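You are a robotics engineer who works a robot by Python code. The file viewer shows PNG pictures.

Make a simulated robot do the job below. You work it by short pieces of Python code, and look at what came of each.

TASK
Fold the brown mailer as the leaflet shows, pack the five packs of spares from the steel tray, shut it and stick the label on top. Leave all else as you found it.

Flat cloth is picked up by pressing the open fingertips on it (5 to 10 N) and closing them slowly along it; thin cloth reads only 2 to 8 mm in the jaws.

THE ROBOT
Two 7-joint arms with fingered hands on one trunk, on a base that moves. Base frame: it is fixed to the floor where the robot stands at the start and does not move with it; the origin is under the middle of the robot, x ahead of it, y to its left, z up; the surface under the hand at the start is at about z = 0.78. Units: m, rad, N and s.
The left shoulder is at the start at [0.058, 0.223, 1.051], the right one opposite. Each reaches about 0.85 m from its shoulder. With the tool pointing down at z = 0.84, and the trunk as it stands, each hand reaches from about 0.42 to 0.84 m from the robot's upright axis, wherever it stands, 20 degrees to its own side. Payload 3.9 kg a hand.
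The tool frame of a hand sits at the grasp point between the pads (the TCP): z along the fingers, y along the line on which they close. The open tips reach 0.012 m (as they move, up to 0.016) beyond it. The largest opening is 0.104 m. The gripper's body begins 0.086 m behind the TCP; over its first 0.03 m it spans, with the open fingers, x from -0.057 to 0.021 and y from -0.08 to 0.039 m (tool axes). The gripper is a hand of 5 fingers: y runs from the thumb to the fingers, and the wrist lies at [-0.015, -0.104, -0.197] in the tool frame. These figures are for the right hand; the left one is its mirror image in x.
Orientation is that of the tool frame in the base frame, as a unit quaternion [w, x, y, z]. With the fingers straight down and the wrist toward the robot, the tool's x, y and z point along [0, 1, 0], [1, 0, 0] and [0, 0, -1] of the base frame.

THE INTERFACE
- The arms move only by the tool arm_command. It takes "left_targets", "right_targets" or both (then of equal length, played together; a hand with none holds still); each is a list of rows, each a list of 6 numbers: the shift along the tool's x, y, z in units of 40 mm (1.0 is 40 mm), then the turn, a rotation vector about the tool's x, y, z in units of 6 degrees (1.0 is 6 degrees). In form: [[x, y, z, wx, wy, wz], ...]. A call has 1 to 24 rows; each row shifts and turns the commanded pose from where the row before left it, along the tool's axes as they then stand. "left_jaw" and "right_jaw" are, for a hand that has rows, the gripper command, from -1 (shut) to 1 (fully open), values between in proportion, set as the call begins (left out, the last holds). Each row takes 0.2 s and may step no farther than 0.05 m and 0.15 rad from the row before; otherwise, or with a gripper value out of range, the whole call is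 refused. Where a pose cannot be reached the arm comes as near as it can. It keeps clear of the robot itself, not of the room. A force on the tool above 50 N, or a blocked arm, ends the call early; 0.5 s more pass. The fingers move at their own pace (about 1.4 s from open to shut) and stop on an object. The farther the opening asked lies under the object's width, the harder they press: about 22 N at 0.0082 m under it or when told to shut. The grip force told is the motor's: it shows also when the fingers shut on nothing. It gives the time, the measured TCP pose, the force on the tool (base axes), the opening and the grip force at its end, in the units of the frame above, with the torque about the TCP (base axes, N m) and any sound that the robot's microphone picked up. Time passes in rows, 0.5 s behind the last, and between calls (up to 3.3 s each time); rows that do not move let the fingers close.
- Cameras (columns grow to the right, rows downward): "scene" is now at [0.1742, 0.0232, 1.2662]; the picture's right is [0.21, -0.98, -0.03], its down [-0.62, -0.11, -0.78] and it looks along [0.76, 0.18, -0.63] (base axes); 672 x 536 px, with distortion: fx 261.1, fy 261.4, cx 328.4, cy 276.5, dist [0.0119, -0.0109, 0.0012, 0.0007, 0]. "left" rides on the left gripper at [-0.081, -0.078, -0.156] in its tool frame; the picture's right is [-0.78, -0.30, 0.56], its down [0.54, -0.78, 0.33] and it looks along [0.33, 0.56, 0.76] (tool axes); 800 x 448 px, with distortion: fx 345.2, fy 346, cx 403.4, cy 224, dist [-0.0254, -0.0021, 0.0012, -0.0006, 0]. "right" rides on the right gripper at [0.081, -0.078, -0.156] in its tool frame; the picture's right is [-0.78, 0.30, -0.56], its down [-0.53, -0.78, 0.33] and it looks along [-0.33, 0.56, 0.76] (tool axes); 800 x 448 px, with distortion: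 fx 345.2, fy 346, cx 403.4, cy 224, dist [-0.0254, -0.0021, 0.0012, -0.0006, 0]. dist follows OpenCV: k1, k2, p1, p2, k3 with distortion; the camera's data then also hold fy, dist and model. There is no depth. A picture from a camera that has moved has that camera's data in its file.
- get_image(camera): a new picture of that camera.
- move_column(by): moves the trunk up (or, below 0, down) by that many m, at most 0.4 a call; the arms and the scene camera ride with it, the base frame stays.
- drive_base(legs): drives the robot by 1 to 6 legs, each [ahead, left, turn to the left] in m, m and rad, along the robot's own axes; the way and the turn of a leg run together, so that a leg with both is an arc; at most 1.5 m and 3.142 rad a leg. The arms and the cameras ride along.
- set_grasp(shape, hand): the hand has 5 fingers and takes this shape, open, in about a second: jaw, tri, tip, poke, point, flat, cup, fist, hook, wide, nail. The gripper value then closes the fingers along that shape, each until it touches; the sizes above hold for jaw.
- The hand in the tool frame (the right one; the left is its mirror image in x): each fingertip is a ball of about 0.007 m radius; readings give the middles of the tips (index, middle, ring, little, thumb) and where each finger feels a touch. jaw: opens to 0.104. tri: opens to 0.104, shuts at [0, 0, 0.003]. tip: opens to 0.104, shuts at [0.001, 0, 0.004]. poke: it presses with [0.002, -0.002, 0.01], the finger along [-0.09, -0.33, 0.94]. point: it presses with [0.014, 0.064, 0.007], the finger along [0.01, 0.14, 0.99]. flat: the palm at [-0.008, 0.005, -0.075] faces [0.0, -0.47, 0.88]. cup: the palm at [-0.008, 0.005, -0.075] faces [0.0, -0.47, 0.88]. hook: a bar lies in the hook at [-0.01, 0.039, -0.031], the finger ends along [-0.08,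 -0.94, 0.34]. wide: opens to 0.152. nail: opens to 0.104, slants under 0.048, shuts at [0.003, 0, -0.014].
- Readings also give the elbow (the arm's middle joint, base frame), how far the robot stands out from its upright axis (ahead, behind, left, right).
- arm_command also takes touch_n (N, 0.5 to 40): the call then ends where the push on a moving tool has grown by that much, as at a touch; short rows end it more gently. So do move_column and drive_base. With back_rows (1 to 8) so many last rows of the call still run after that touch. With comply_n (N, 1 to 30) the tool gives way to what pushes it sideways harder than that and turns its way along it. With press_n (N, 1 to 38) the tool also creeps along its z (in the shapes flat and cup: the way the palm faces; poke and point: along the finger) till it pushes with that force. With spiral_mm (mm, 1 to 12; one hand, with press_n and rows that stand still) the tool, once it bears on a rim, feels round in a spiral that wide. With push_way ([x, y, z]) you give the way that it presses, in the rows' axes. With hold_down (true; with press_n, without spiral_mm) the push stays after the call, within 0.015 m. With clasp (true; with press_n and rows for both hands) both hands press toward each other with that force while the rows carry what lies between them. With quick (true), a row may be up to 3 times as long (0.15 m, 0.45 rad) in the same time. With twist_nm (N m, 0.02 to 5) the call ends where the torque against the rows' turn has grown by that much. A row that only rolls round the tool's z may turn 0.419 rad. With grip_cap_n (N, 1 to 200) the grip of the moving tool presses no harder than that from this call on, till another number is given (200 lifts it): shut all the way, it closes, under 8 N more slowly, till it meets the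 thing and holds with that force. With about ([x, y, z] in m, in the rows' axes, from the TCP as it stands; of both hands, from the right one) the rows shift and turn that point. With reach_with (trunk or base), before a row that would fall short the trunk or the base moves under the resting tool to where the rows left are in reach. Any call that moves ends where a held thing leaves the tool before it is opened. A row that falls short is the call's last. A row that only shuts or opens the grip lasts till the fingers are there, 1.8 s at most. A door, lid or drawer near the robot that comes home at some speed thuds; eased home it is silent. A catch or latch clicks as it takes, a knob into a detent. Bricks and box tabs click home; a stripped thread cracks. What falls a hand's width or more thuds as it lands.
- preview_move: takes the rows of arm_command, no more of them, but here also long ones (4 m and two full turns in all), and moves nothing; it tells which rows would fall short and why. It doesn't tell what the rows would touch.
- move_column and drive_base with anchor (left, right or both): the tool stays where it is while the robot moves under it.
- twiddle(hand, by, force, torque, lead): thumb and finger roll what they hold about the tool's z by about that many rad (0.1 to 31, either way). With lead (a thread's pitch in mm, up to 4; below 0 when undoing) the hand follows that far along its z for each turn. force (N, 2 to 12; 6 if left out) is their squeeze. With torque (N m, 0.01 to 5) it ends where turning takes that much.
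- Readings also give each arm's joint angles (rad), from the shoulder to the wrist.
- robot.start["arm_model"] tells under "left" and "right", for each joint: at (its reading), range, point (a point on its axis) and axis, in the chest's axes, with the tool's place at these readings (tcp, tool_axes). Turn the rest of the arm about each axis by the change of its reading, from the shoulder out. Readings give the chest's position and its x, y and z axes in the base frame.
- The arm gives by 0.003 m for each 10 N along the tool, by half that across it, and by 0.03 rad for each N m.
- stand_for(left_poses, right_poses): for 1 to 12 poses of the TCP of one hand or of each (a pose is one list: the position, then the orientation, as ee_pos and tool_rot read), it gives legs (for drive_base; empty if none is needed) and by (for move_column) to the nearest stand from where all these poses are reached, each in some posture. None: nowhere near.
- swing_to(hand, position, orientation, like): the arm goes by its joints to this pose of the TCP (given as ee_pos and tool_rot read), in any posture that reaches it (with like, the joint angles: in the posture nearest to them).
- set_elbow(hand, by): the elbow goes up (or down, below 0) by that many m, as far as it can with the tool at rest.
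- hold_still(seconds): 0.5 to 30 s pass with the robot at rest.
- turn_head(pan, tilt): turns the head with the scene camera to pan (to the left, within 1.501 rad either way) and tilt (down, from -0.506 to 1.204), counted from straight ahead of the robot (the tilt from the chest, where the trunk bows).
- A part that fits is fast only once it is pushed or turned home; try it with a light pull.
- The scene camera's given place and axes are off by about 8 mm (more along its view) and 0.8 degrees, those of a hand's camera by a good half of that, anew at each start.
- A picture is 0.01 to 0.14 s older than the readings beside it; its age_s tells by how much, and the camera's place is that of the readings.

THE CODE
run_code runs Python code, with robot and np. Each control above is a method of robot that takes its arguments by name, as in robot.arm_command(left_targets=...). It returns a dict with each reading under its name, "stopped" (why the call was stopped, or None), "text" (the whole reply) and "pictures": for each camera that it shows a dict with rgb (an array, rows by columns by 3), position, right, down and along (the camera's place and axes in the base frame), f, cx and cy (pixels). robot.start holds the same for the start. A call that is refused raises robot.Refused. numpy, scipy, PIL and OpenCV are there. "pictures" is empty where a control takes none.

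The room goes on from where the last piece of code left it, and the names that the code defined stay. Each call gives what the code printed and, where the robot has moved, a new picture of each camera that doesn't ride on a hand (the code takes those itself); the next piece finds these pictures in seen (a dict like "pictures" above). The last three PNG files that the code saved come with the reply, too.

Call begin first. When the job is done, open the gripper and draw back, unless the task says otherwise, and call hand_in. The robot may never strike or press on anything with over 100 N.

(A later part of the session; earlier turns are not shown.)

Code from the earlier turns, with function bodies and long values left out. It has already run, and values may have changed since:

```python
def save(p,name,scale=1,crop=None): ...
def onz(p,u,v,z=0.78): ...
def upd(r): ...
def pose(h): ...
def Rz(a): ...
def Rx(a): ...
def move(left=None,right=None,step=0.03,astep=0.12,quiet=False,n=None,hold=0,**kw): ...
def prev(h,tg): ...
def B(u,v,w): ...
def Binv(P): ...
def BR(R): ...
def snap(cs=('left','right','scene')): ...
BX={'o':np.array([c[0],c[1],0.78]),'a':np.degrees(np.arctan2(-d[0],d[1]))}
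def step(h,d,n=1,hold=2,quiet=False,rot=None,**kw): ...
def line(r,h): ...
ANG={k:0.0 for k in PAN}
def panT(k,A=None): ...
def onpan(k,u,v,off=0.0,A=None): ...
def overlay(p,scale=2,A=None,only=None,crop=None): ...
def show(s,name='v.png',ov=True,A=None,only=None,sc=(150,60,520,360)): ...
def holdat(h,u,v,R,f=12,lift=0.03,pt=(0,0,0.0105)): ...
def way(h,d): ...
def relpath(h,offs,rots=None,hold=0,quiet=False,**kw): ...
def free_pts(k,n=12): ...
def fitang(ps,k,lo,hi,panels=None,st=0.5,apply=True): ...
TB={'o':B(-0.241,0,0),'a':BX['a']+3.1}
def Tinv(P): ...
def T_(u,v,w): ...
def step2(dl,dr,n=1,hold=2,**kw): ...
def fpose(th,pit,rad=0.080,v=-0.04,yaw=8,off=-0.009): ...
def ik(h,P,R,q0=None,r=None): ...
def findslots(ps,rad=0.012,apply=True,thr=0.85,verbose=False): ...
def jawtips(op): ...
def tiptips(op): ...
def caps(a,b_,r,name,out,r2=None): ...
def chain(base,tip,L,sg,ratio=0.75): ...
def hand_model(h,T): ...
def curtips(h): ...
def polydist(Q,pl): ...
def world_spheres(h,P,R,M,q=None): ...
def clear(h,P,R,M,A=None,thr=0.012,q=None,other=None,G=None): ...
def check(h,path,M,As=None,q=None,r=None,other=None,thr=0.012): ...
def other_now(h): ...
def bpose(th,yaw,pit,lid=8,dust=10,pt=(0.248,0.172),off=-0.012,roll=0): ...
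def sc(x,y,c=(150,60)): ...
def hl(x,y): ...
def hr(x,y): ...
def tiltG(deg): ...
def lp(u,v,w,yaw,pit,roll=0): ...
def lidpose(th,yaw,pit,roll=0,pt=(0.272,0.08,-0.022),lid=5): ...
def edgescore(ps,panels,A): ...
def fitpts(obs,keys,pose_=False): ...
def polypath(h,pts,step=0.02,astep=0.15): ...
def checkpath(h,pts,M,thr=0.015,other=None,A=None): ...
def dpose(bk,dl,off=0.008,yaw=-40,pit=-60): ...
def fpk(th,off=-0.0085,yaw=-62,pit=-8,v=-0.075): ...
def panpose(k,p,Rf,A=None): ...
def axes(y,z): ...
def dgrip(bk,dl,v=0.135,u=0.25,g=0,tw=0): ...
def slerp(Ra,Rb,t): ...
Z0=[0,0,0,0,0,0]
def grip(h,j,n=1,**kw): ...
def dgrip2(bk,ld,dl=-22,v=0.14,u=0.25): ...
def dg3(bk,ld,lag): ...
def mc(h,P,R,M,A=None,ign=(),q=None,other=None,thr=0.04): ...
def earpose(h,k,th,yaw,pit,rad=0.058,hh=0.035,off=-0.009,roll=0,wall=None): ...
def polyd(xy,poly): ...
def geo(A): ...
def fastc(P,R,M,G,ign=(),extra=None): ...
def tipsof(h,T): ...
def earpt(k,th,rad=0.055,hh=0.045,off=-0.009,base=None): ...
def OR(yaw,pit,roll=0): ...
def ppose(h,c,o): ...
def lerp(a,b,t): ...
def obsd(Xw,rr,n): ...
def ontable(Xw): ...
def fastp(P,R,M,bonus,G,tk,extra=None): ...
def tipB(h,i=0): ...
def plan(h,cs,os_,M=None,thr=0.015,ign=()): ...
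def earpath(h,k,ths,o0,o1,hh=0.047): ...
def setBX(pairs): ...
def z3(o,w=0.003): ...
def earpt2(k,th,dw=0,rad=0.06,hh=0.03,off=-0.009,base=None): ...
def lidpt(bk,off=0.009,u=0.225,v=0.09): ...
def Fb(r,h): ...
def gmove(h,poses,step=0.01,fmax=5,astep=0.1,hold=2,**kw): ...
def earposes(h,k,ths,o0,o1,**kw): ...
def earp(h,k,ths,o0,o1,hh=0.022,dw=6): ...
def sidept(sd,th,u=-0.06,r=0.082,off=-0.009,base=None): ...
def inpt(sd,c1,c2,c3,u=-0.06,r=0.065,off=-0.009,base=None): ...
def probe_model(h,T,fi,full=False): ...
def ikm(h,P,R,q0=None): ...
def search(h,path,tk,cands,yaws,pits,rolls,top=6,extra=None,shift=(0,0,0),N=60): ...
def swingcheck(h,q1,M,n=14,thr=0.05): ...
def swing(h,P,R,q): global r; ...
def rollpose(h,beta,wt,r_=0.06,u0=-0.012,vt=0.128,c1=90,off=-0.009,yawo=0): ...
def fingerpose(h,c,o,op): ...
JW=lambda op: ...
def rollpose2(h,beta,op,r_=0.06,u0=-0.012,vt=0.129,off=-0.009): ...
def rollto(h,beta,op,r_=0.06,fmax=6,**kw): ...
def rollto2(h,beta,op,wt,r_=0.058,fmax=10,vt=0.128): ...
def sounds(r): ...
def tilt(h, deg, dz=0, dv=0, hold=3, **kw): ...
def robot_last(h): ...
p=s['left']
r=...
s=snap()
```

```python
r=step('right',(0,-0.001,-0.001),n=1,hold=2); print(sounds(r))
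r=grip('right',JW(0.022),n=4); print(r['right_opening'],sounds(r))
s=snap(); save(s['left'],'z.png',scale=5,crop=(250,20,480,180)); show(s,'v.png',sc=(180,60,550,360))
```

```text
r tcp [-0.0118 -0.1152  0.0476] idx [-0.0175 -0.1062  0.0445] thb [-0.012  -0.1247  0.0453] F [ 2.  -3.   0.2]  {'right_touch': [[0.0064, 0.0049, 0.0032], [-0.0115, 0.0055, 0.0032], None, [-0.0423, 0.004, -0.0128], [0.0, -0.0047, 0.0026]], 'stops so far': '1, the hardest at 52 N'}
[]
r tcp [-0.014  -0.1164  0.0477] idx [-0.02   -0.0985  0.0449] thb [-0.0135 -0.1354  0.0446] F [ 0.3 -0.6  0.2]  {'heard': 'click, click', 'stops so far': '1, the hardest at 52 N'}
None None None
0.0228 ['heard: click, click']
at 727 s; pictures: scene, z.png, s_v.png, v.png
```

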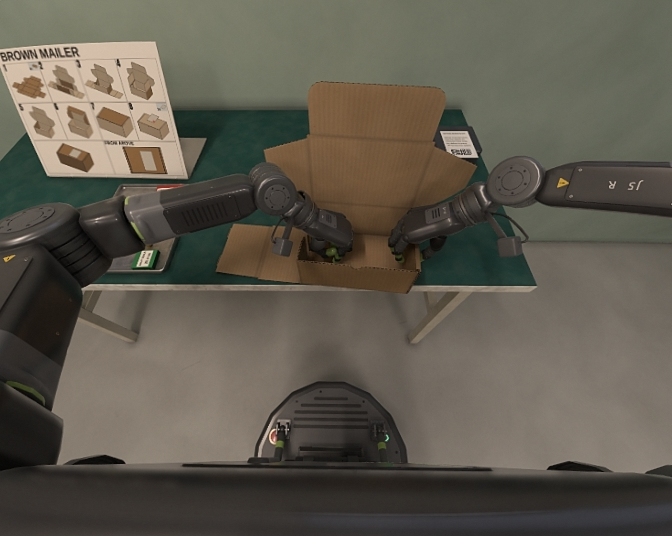

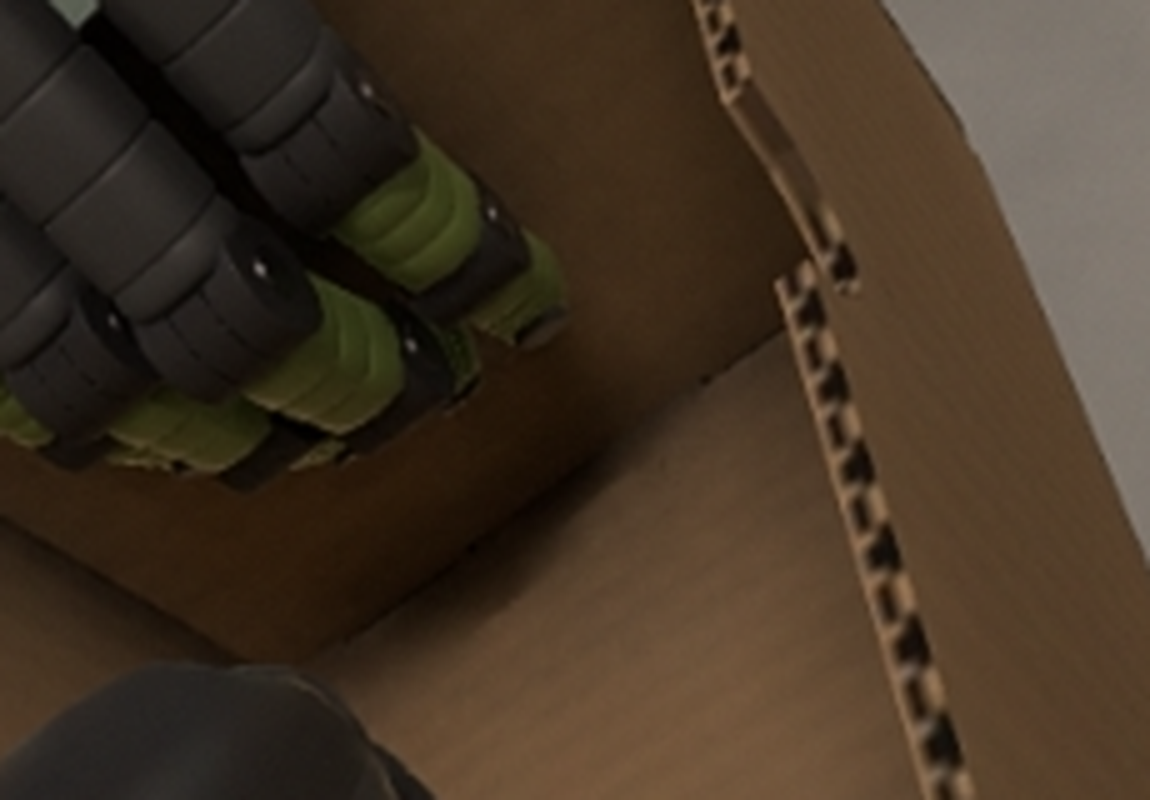

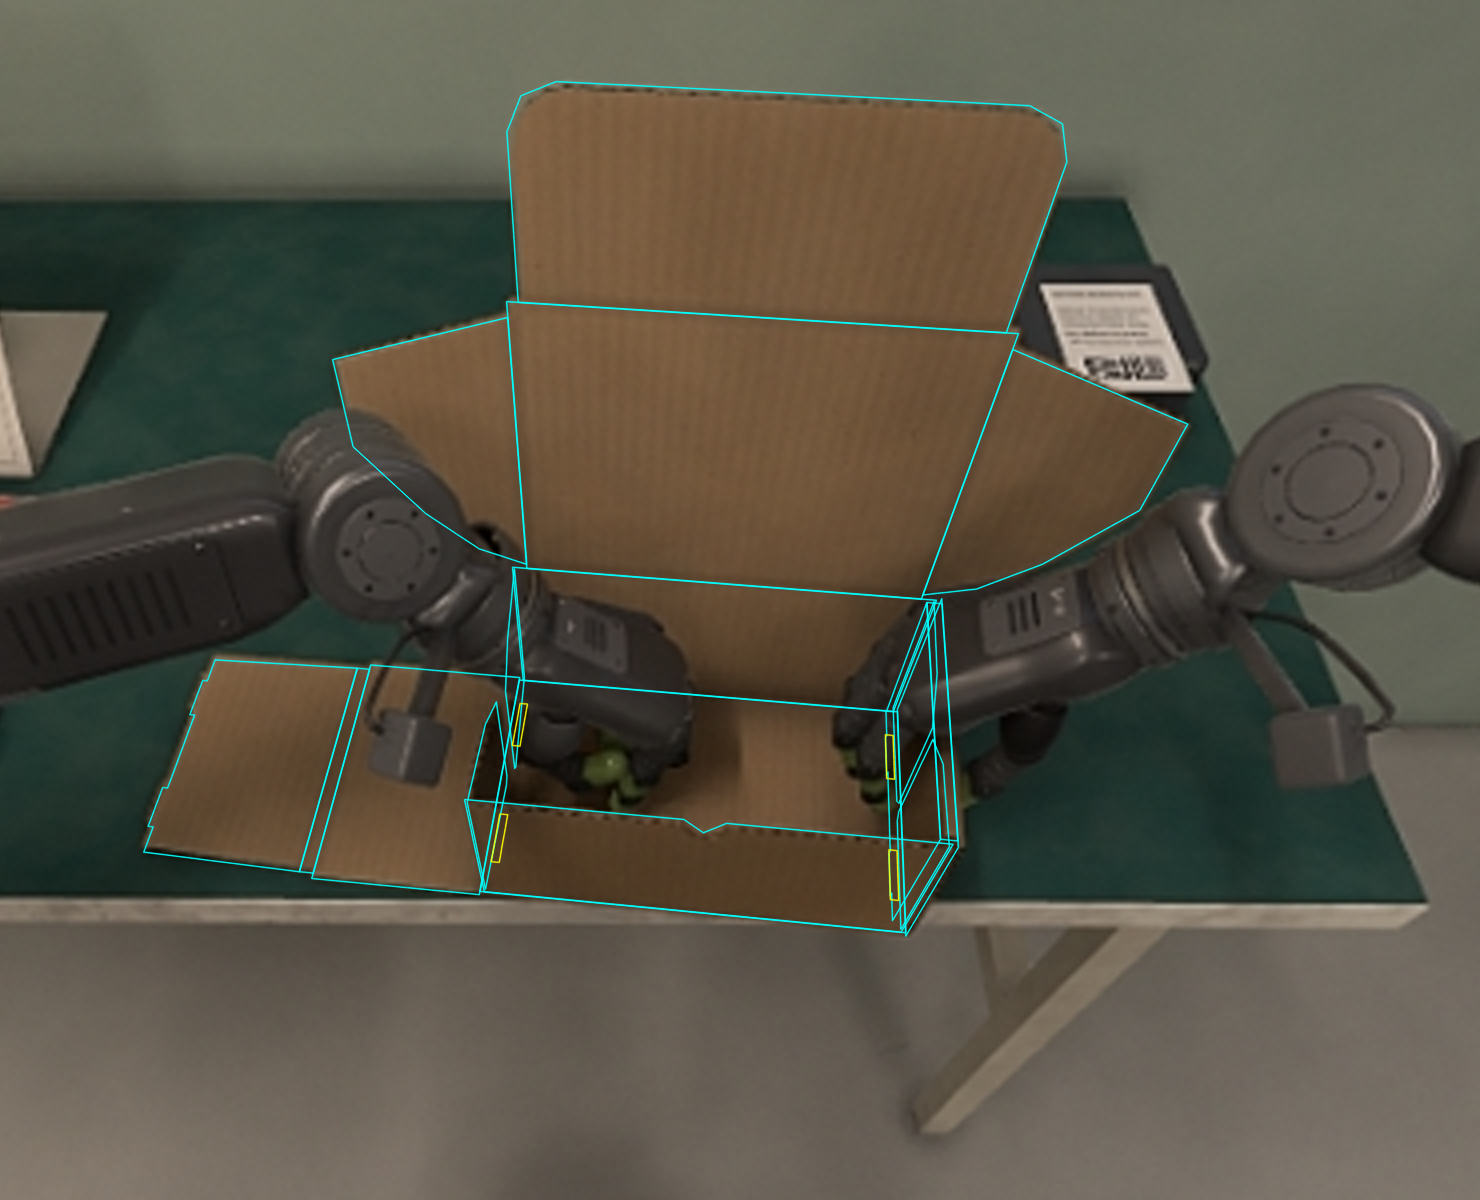

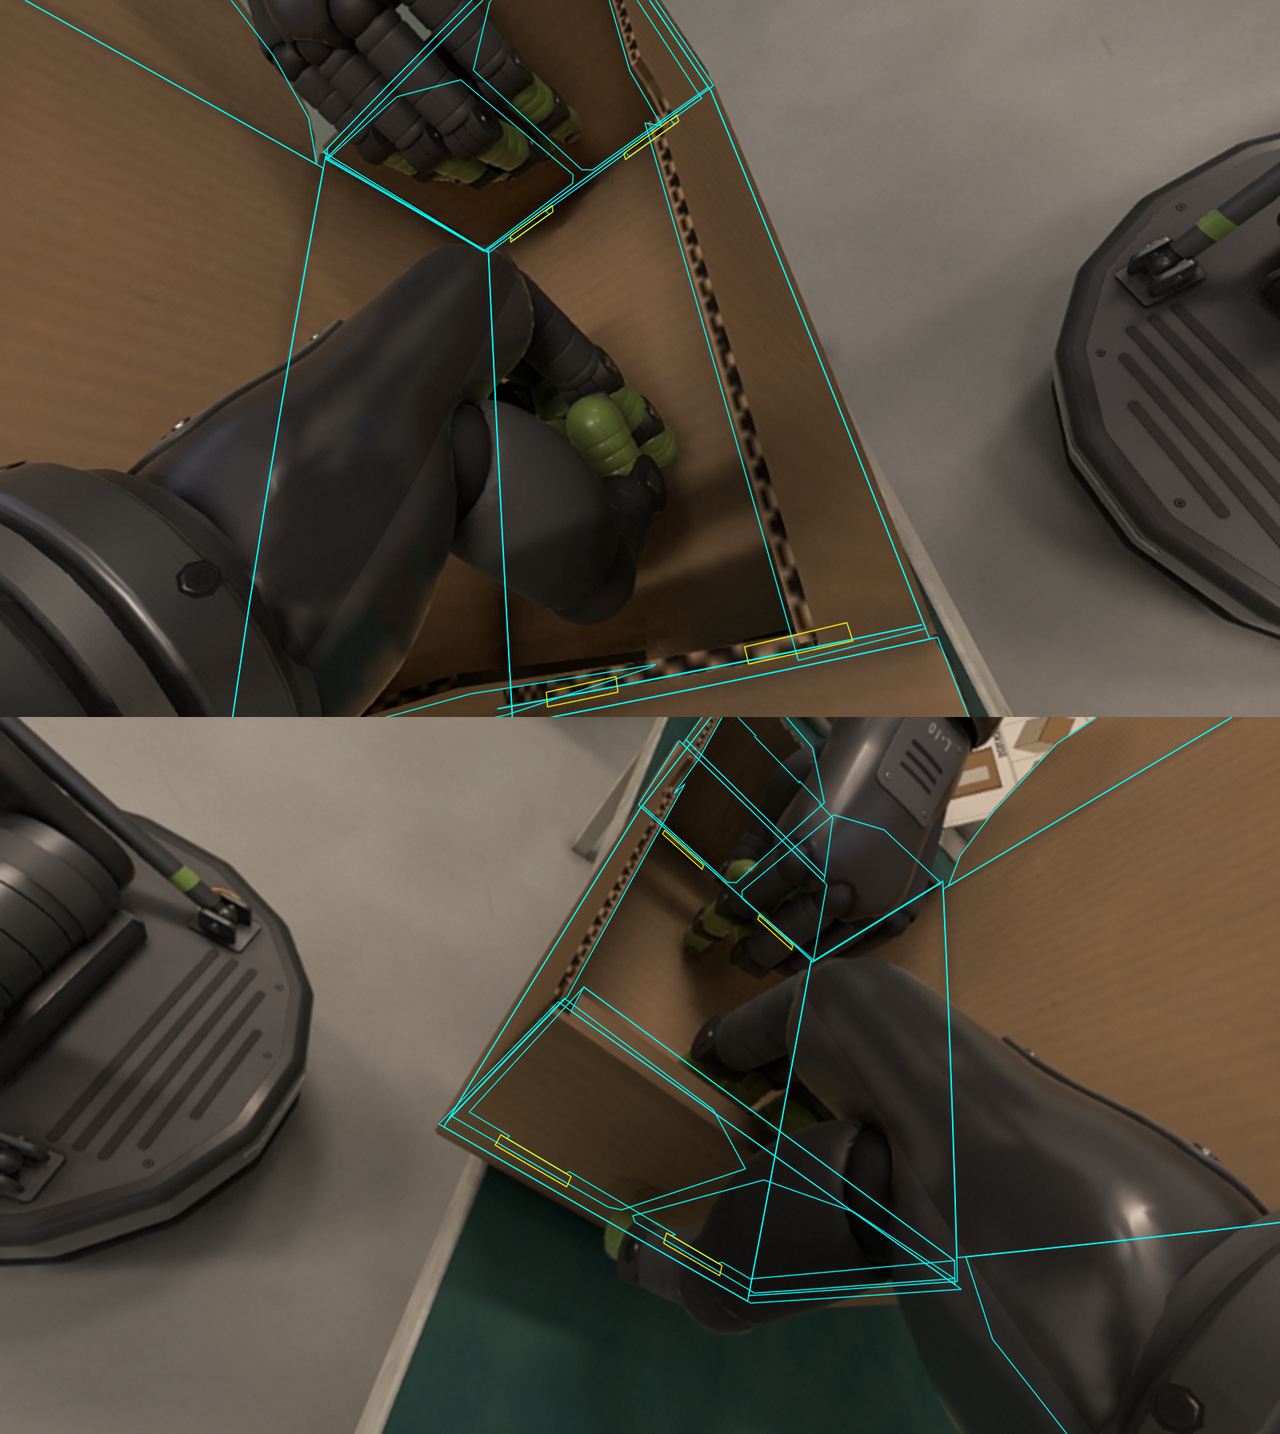

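```python
import inspect
s=snap()
show(s,'v.png',sc=(180,60,550,360))
```

```text
at 727 s; pictures: s_v.png, v.png
```

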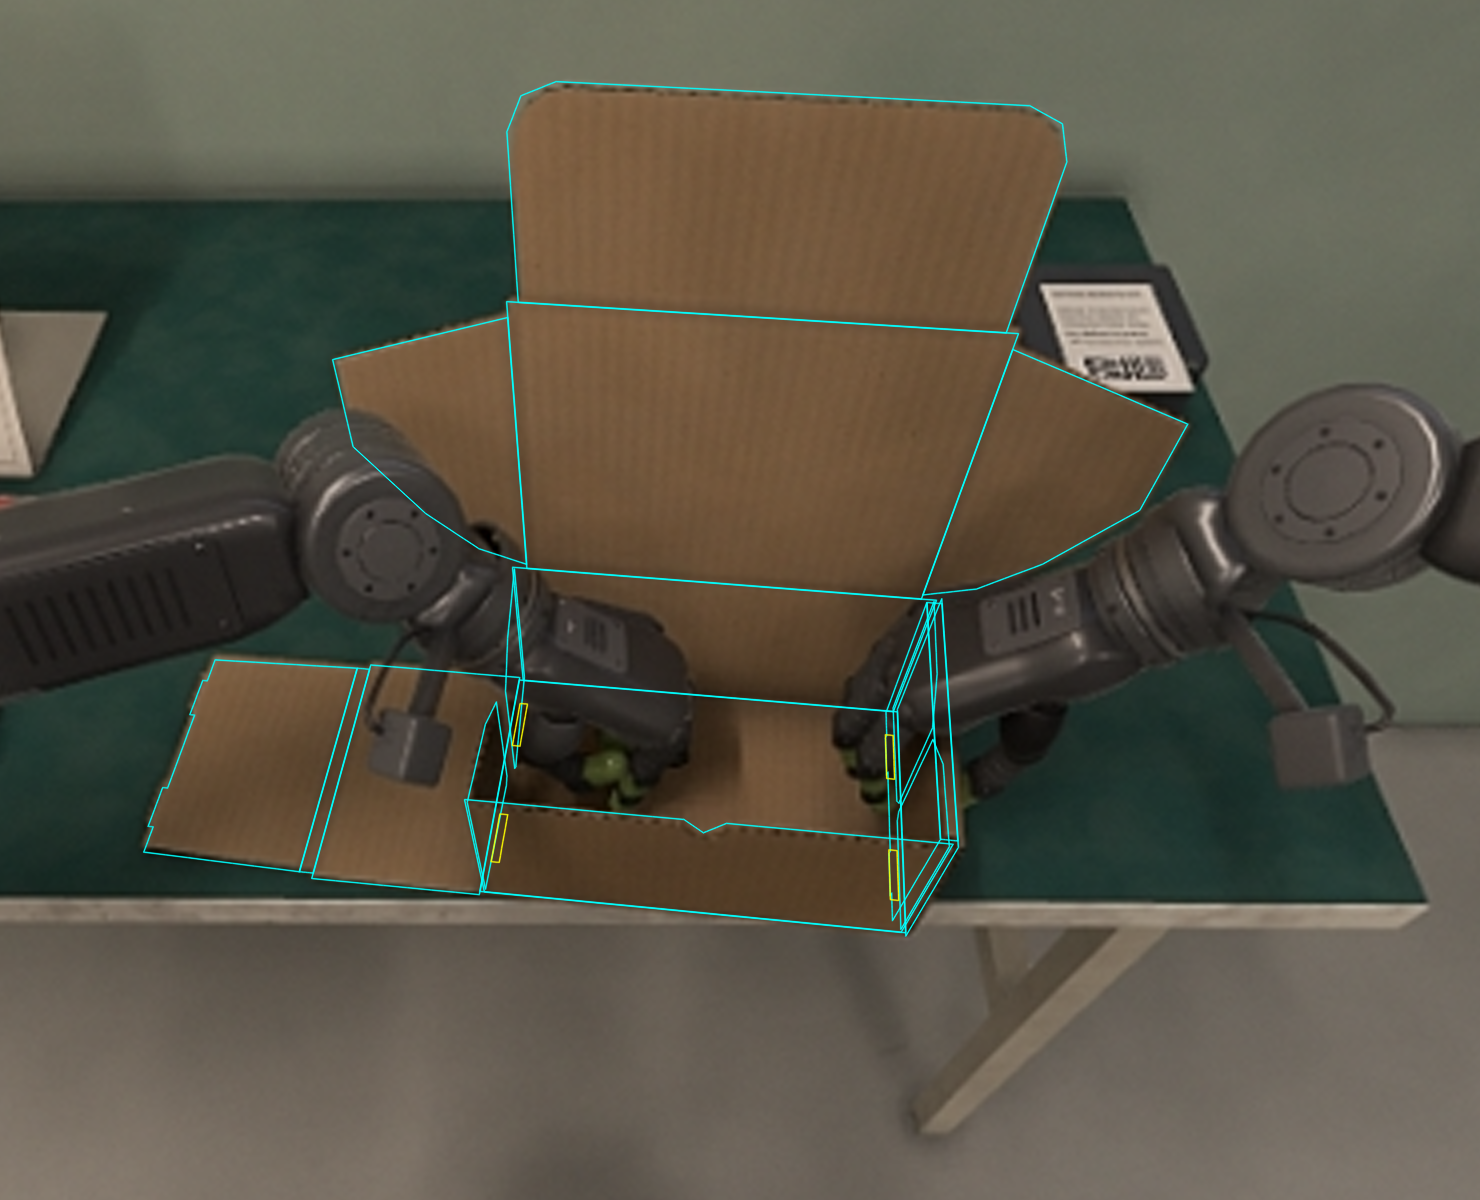

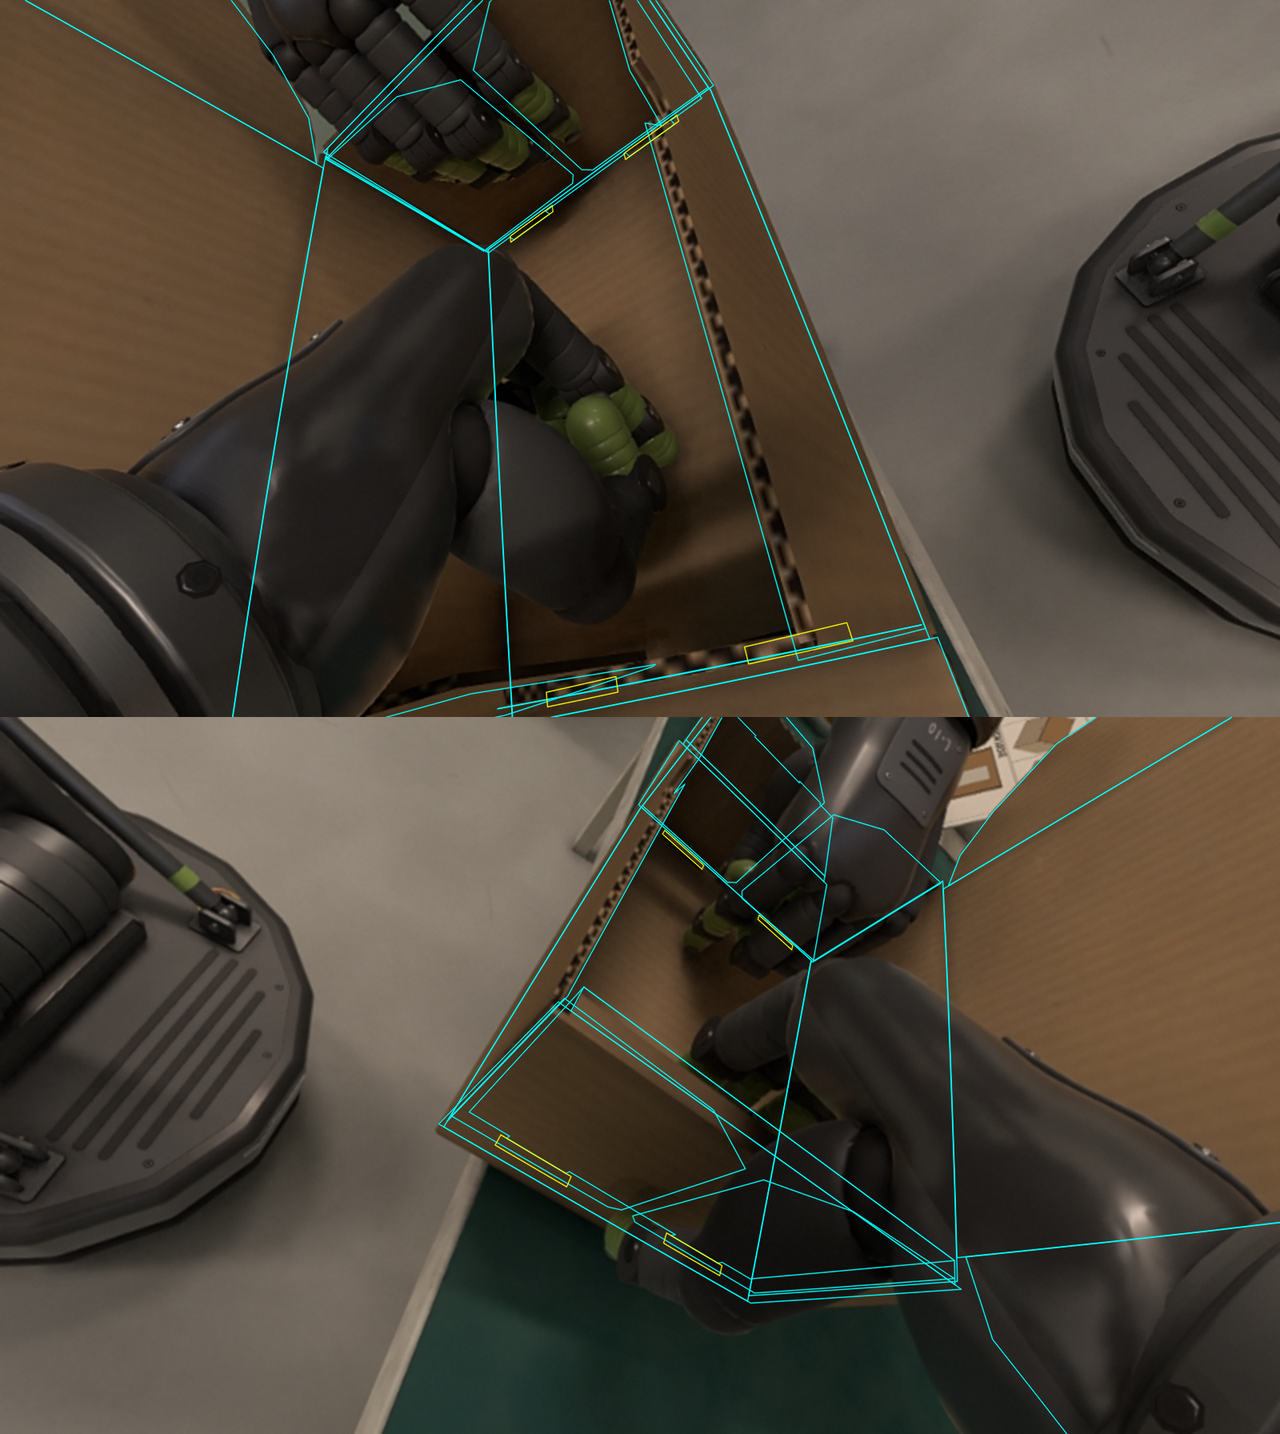

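```python
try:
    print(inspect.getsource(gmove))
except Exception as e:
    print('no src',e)
print(BX, TB)
print(ANG)
for h in ['left','right']:
    P,R=pose(h); print(h,np.round(Binv(P),4)); print(np.round(R,3))
print([k for k in r.keys()])
import dis
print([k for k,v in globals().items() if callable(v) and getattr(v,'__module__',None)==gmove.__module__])
```

```text
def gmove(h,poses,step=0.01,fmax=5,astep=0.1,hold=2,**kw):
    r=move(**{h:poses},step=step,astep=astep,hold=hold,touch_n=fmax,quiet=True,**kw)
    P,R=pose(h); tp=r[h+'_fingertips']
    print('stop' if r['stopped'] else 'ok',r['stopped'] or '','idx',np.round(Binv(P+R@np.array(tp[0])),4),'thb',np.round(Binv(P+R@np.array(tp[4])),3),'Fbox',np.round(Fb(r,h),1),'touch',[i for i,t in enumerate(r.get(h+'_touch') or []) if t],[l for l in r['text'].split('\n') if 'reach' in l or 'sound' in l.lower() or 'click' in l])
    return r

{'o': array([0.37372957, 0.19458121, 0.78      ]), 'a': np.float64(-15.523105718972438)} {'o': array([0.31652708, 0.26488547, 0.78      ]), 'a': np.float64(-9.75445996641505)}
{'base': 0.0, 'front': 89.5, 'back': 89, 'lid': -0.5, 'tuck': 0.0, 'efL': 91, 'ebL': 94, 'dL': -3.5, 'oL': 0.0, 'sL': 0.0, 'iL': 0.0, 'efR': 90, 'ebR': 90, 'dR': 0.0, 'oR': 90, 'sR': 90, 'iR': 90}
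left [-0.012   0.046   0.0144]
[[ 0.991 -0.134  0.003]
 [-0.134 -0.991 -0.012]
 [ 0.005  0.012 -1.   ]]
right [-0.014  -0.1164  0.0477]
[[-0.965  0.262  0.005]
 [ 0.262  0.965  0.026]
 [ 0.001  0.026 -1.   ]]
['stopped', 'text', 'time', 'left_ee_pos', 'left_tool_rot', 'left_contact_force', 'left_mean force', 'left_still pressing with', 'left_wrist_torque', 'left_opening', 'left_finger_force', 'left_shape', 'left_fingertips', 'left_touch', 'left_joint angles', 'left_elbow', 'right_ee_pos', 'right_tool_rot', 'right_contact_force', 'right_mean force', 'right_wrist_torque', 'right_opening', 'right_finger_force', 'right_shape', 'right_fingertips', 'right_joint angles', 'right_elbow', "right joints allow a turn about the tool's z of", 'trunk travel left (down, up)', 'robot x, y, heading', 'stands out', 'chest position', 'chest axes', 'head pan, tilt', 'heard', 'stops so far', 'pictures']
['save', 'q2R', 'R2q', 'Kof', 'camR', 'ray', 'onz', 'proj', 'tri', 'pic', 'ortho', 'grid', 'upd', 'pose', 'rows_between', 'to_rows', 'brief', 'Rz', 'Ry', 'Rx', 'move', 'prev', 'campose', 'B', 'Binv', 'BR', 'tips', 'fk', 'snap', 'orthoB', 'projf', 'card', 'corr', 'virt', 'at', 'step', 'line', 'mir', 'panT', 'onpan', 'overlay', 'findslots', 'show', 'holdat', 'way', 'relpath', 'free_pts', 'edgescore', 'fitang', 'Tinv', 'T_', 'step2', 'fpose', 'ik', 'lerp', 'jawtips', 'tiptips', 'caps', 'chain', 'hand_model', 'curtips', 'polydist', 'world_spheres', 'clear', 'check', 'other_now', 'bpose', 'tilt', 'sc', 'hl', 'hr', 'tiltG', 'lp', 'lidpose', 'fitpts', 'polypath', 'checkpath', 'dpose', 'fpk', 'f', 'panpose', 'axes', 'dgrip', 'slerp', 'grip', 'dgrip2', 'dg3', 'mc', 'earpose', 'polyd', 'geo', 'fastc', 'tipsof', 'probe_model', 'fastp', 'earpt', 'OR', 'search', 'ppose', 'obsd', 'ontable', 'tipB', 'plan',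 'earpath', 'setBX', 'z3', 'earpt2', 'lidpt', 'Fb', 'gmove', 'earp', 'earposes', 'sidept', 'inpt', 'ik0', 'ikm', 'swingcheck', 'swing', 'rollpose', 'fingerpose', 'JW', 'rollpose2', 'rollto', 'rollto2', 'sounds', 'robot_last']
at 727 s; pictures: none, as the robot has not moved
```

```python
print(np.round(r['left_joint angles'],2),np.round(r['right_joint angles'],2))
r=step('right',(0,0.0015,0),hold=1)
r=grip('right',-1,n=2,grip_cap_n=12)
print(r['right_opening'],r['right_finger_force'])
P,R=pose('left'); Ml=hand_model('left',curtips('left'))
checkpath('left',[(P+[0,0,0.13],R),(P+[0,0,0.14]+BR(np.eye(3))@np.array([-0.12,0.12,0]),R)],Ml,other=other_now('right'))
```

```text
[ 1.33  0.52 -1.5   1.66  1.57 -0.9  -0.5 ] [ 1.93  0.91 -2.22  1.85 -0.88  0.63  2.1 ]
r tcp [-0.0135 -0.1142  0.0488] idx [-0.0195 -0.0963  0.046 ] thb [-0.013  -0.1332  0.0457] F [0.4 0.3 0.2]  {'stops so far': '1, the hardest at 52 N'}
r tcp [-0.0135 -0.1133  0.0488] idx [-0.019  -0.1069  0.0439] thb [-0.0131 -0.1256  0.0446] F [-0.   0.8  0.4]  {'right_touch': [[0.0057, 0.0023, 0.0055], [-0.0111, 0.0017, 0.004], [-0.0269, 0.0022, 0.0007], [-0.0432, 0.0017, -0.0121], [-0.0001, -0.007, 0.0036]], 'stops so far': '1, the hardest at 52 N'}
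None None [[0.0057, 0.0023, 0.0055], [-0.0111, 0.0017, 0.004], [-0.0269, 0.0022, 0.0007], [-0.0432, 0.0017, -0.0121], [-0.0001, -0.007, 0.0036]]
0.0021 11.4
  0 [-0.012  0.046  0.033]  thumb1/efL:10
  1 [-0.012  0.046  0.052]  thumb1/efL:14
path checked, 2 remarks; end q [ 1.5   1.07 -1.32  2.23  1.83 -1.09 -0.43]
at 729 s; pictures: scene
```

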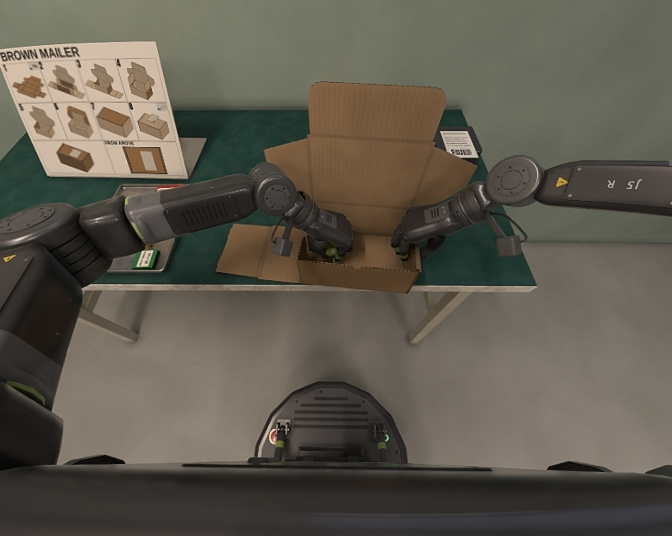

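```python
P,R=pose('left')
r=gmove('left',[(P+[0,0,0.02],R)],fmax=30,hold=0)
r=gmove('left',[(P+[0,0,0.13],R)],fmax=5,hold=0)
P,R=pose('left')
r=move(left=[(B(-0.13,0.2,0.17),R)],step=0.03)
s=snap(); show(s,'v.png',sc=(180,60,550,360))
```

```text
ok  idx [-0.014   0.0475  0.0214] thb [-0.018  0.05   0.065] Fbox [-0.6  0.3  0. ] touch [] []
ok  idx [-0.0145  0.0455  0.1427] thb [-0.019  0.048  0.186] Fbox [ 0.  -1.2  0.5] touch [] []
t=738.5 stopped=None
 left tcp=[-0.1306  0.2005  0.1679] idx=[-0.1329  0.1999  0.1654] thb=[-0.1371  0.2028  0.209 ] F=[-0.   0.9 -1. ] op=0.0003 gf=0.1
  right_touch: [[0.0071, 0.0013, 0.0034], [-0.0103, 0.0014, 0.0039], [-0.0275, 0.0006, 0.0], [-0.0427, 0.0015, -0.0119], [0.0004, -0.0087, 0.0033]]
  stops so far: 1, the hardest at 52 N
at 738 s; pictures: scene, s_v.png, v.png
```

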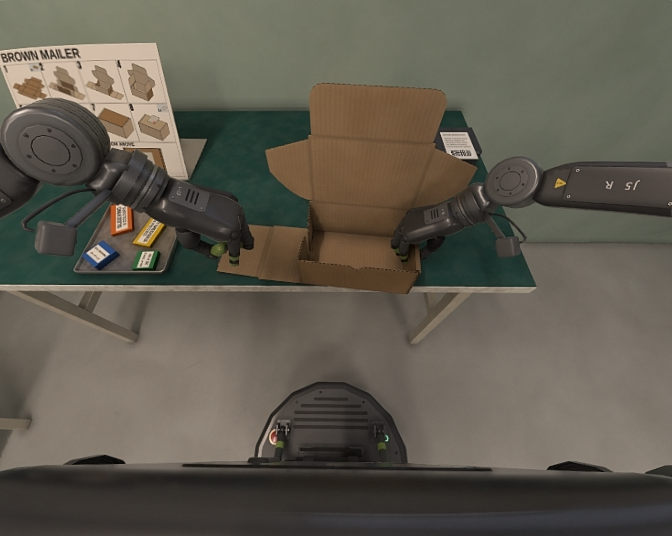

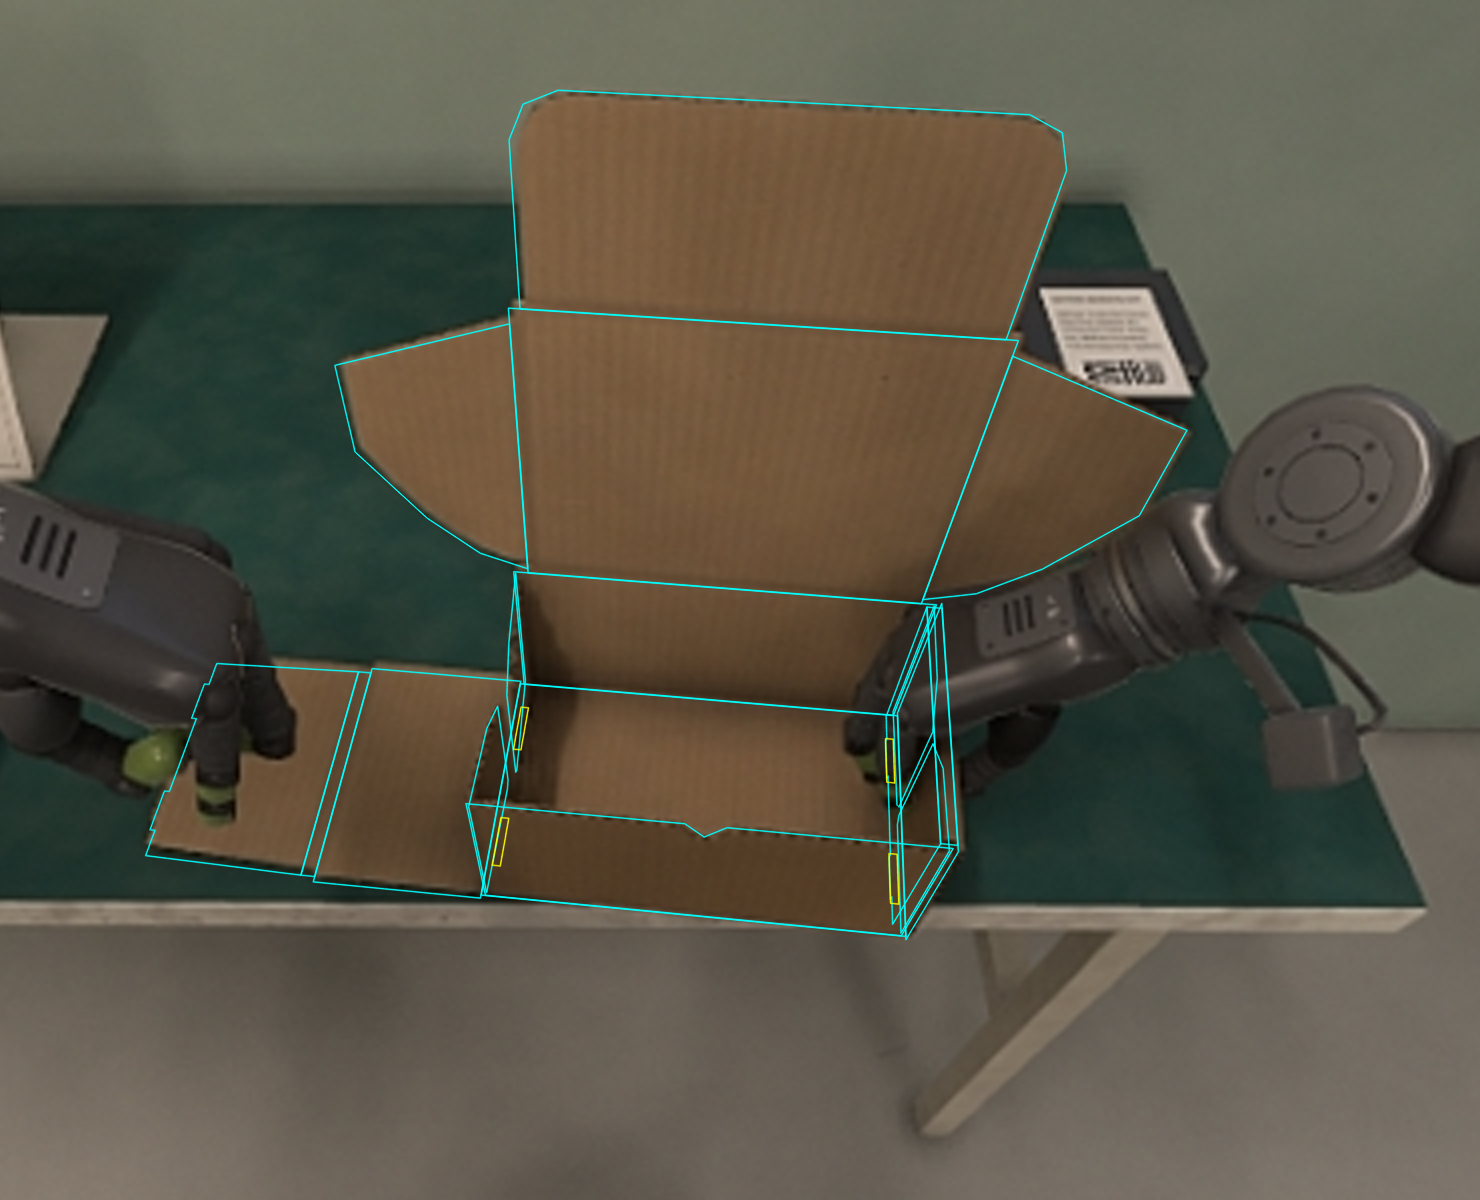

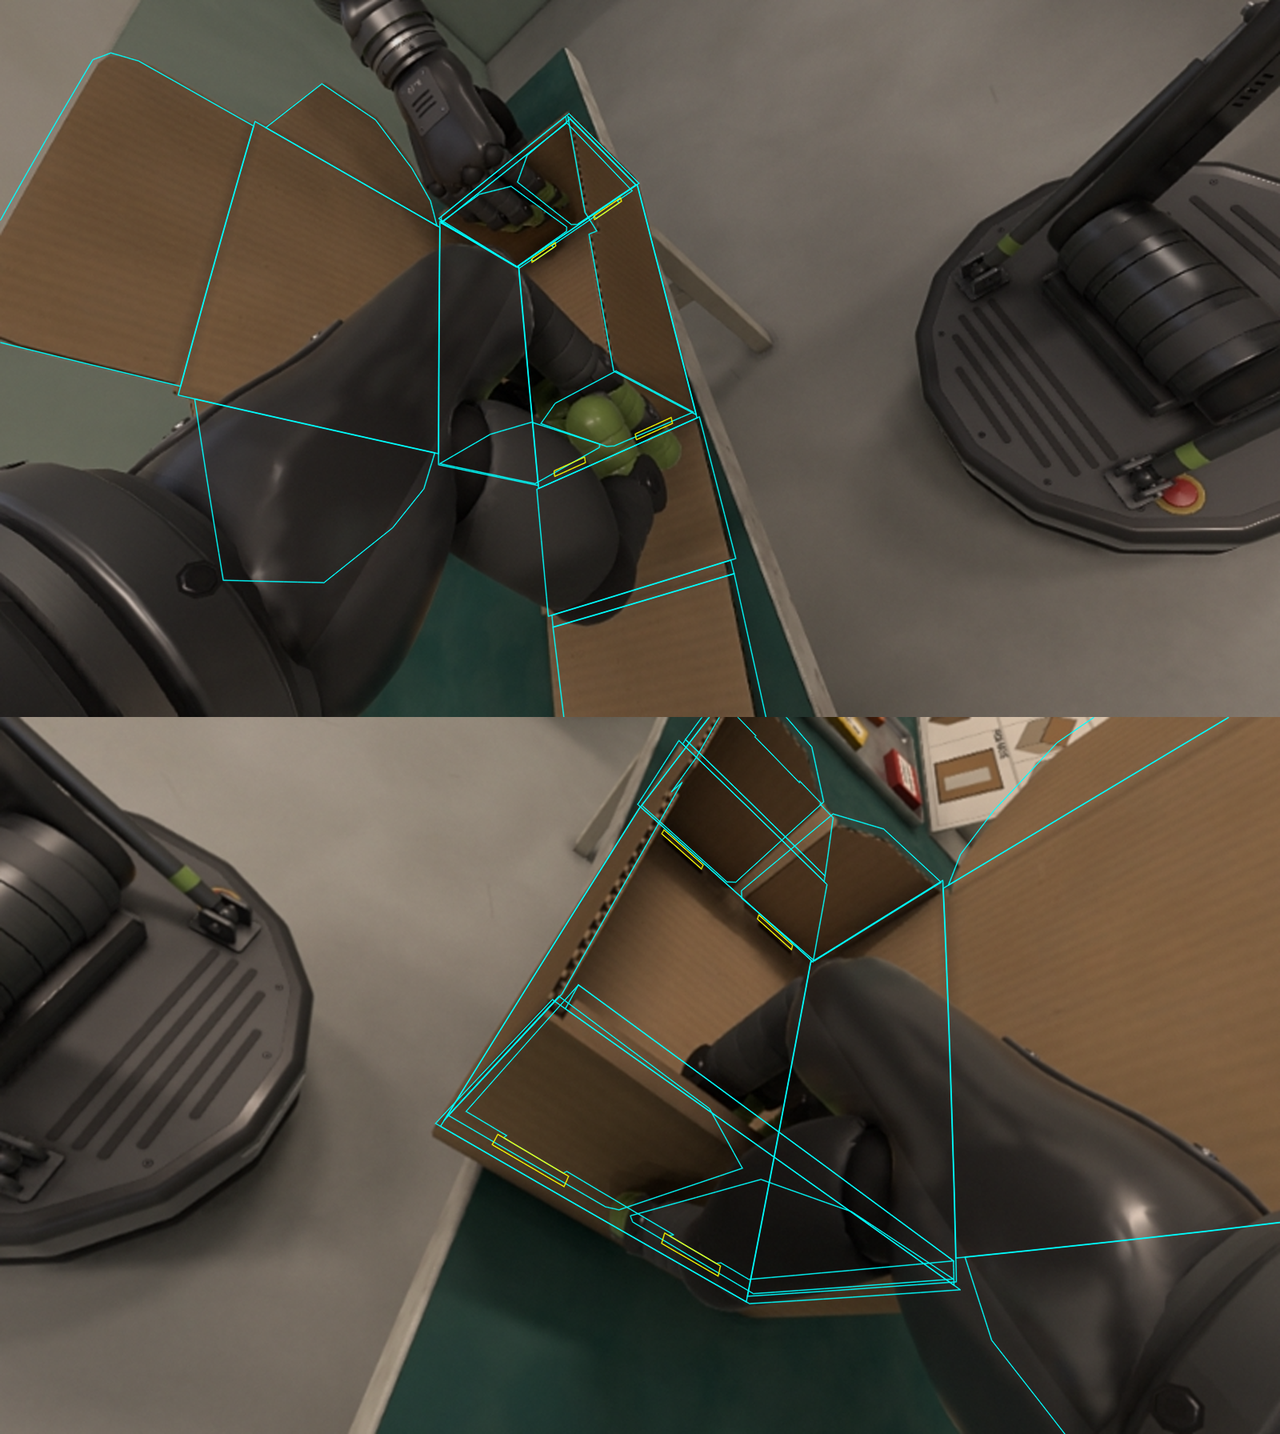

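```python
def boxgoal(h,u,v,yaw,n=4):
    P,R=pose(h); pb=Binv(P); Rb=Rz(-BX['a'])@R; o1=T_(u,v,0); a1=TB['a']+yaw; out=[]
    for t in np.linspace(0,1,n+1)[1:]:
        o=BX['o']+(o1-BX['o'])*t; a=BX['a']+(a1-BX['a'])*t
        out.append((o+Rz(a)@pb,Rz(a)@Rb))
    return out,o1,a1
ps,o1,a1=boxgoal('right',0.069,-0.01,6.0)
prev('right',ps)
```

```text
every row is in reach
right fingertips at the last pose, as now bent (base frame): [[0.356, 0.137, 0.823], [0.373, 0.137, 0.824], [0.391, 0.136, 0.828], [0.406, 0.133, 0.84], [0.361, 0.117, 0.824]]
at 738 s; pictures: scene
```

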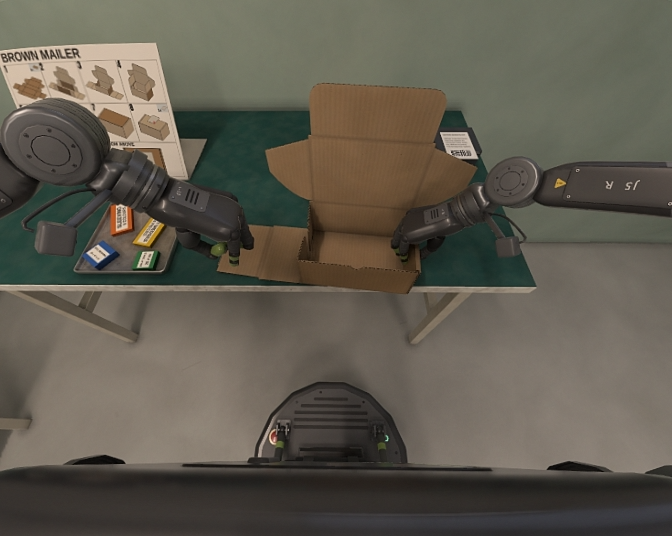

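```python
r=gmove('right',ps,fmax=6,step=0.01,astep=0.05)
if not r['stopped']:
    BX['o']=o1.copy(); BX['a']=a1
s=snap(); show(s,'v.png',sc=(180,60,550,360))
```

```text
ok  idx [-0.001  -0.0589  0.0423] thb [ 0.007 -0.078  0.044] Fbox [ 0.  -2.3  2.3] touch [0, 1, 4] []
at 741 s; pictures: scene, s_v.png, v.png
```

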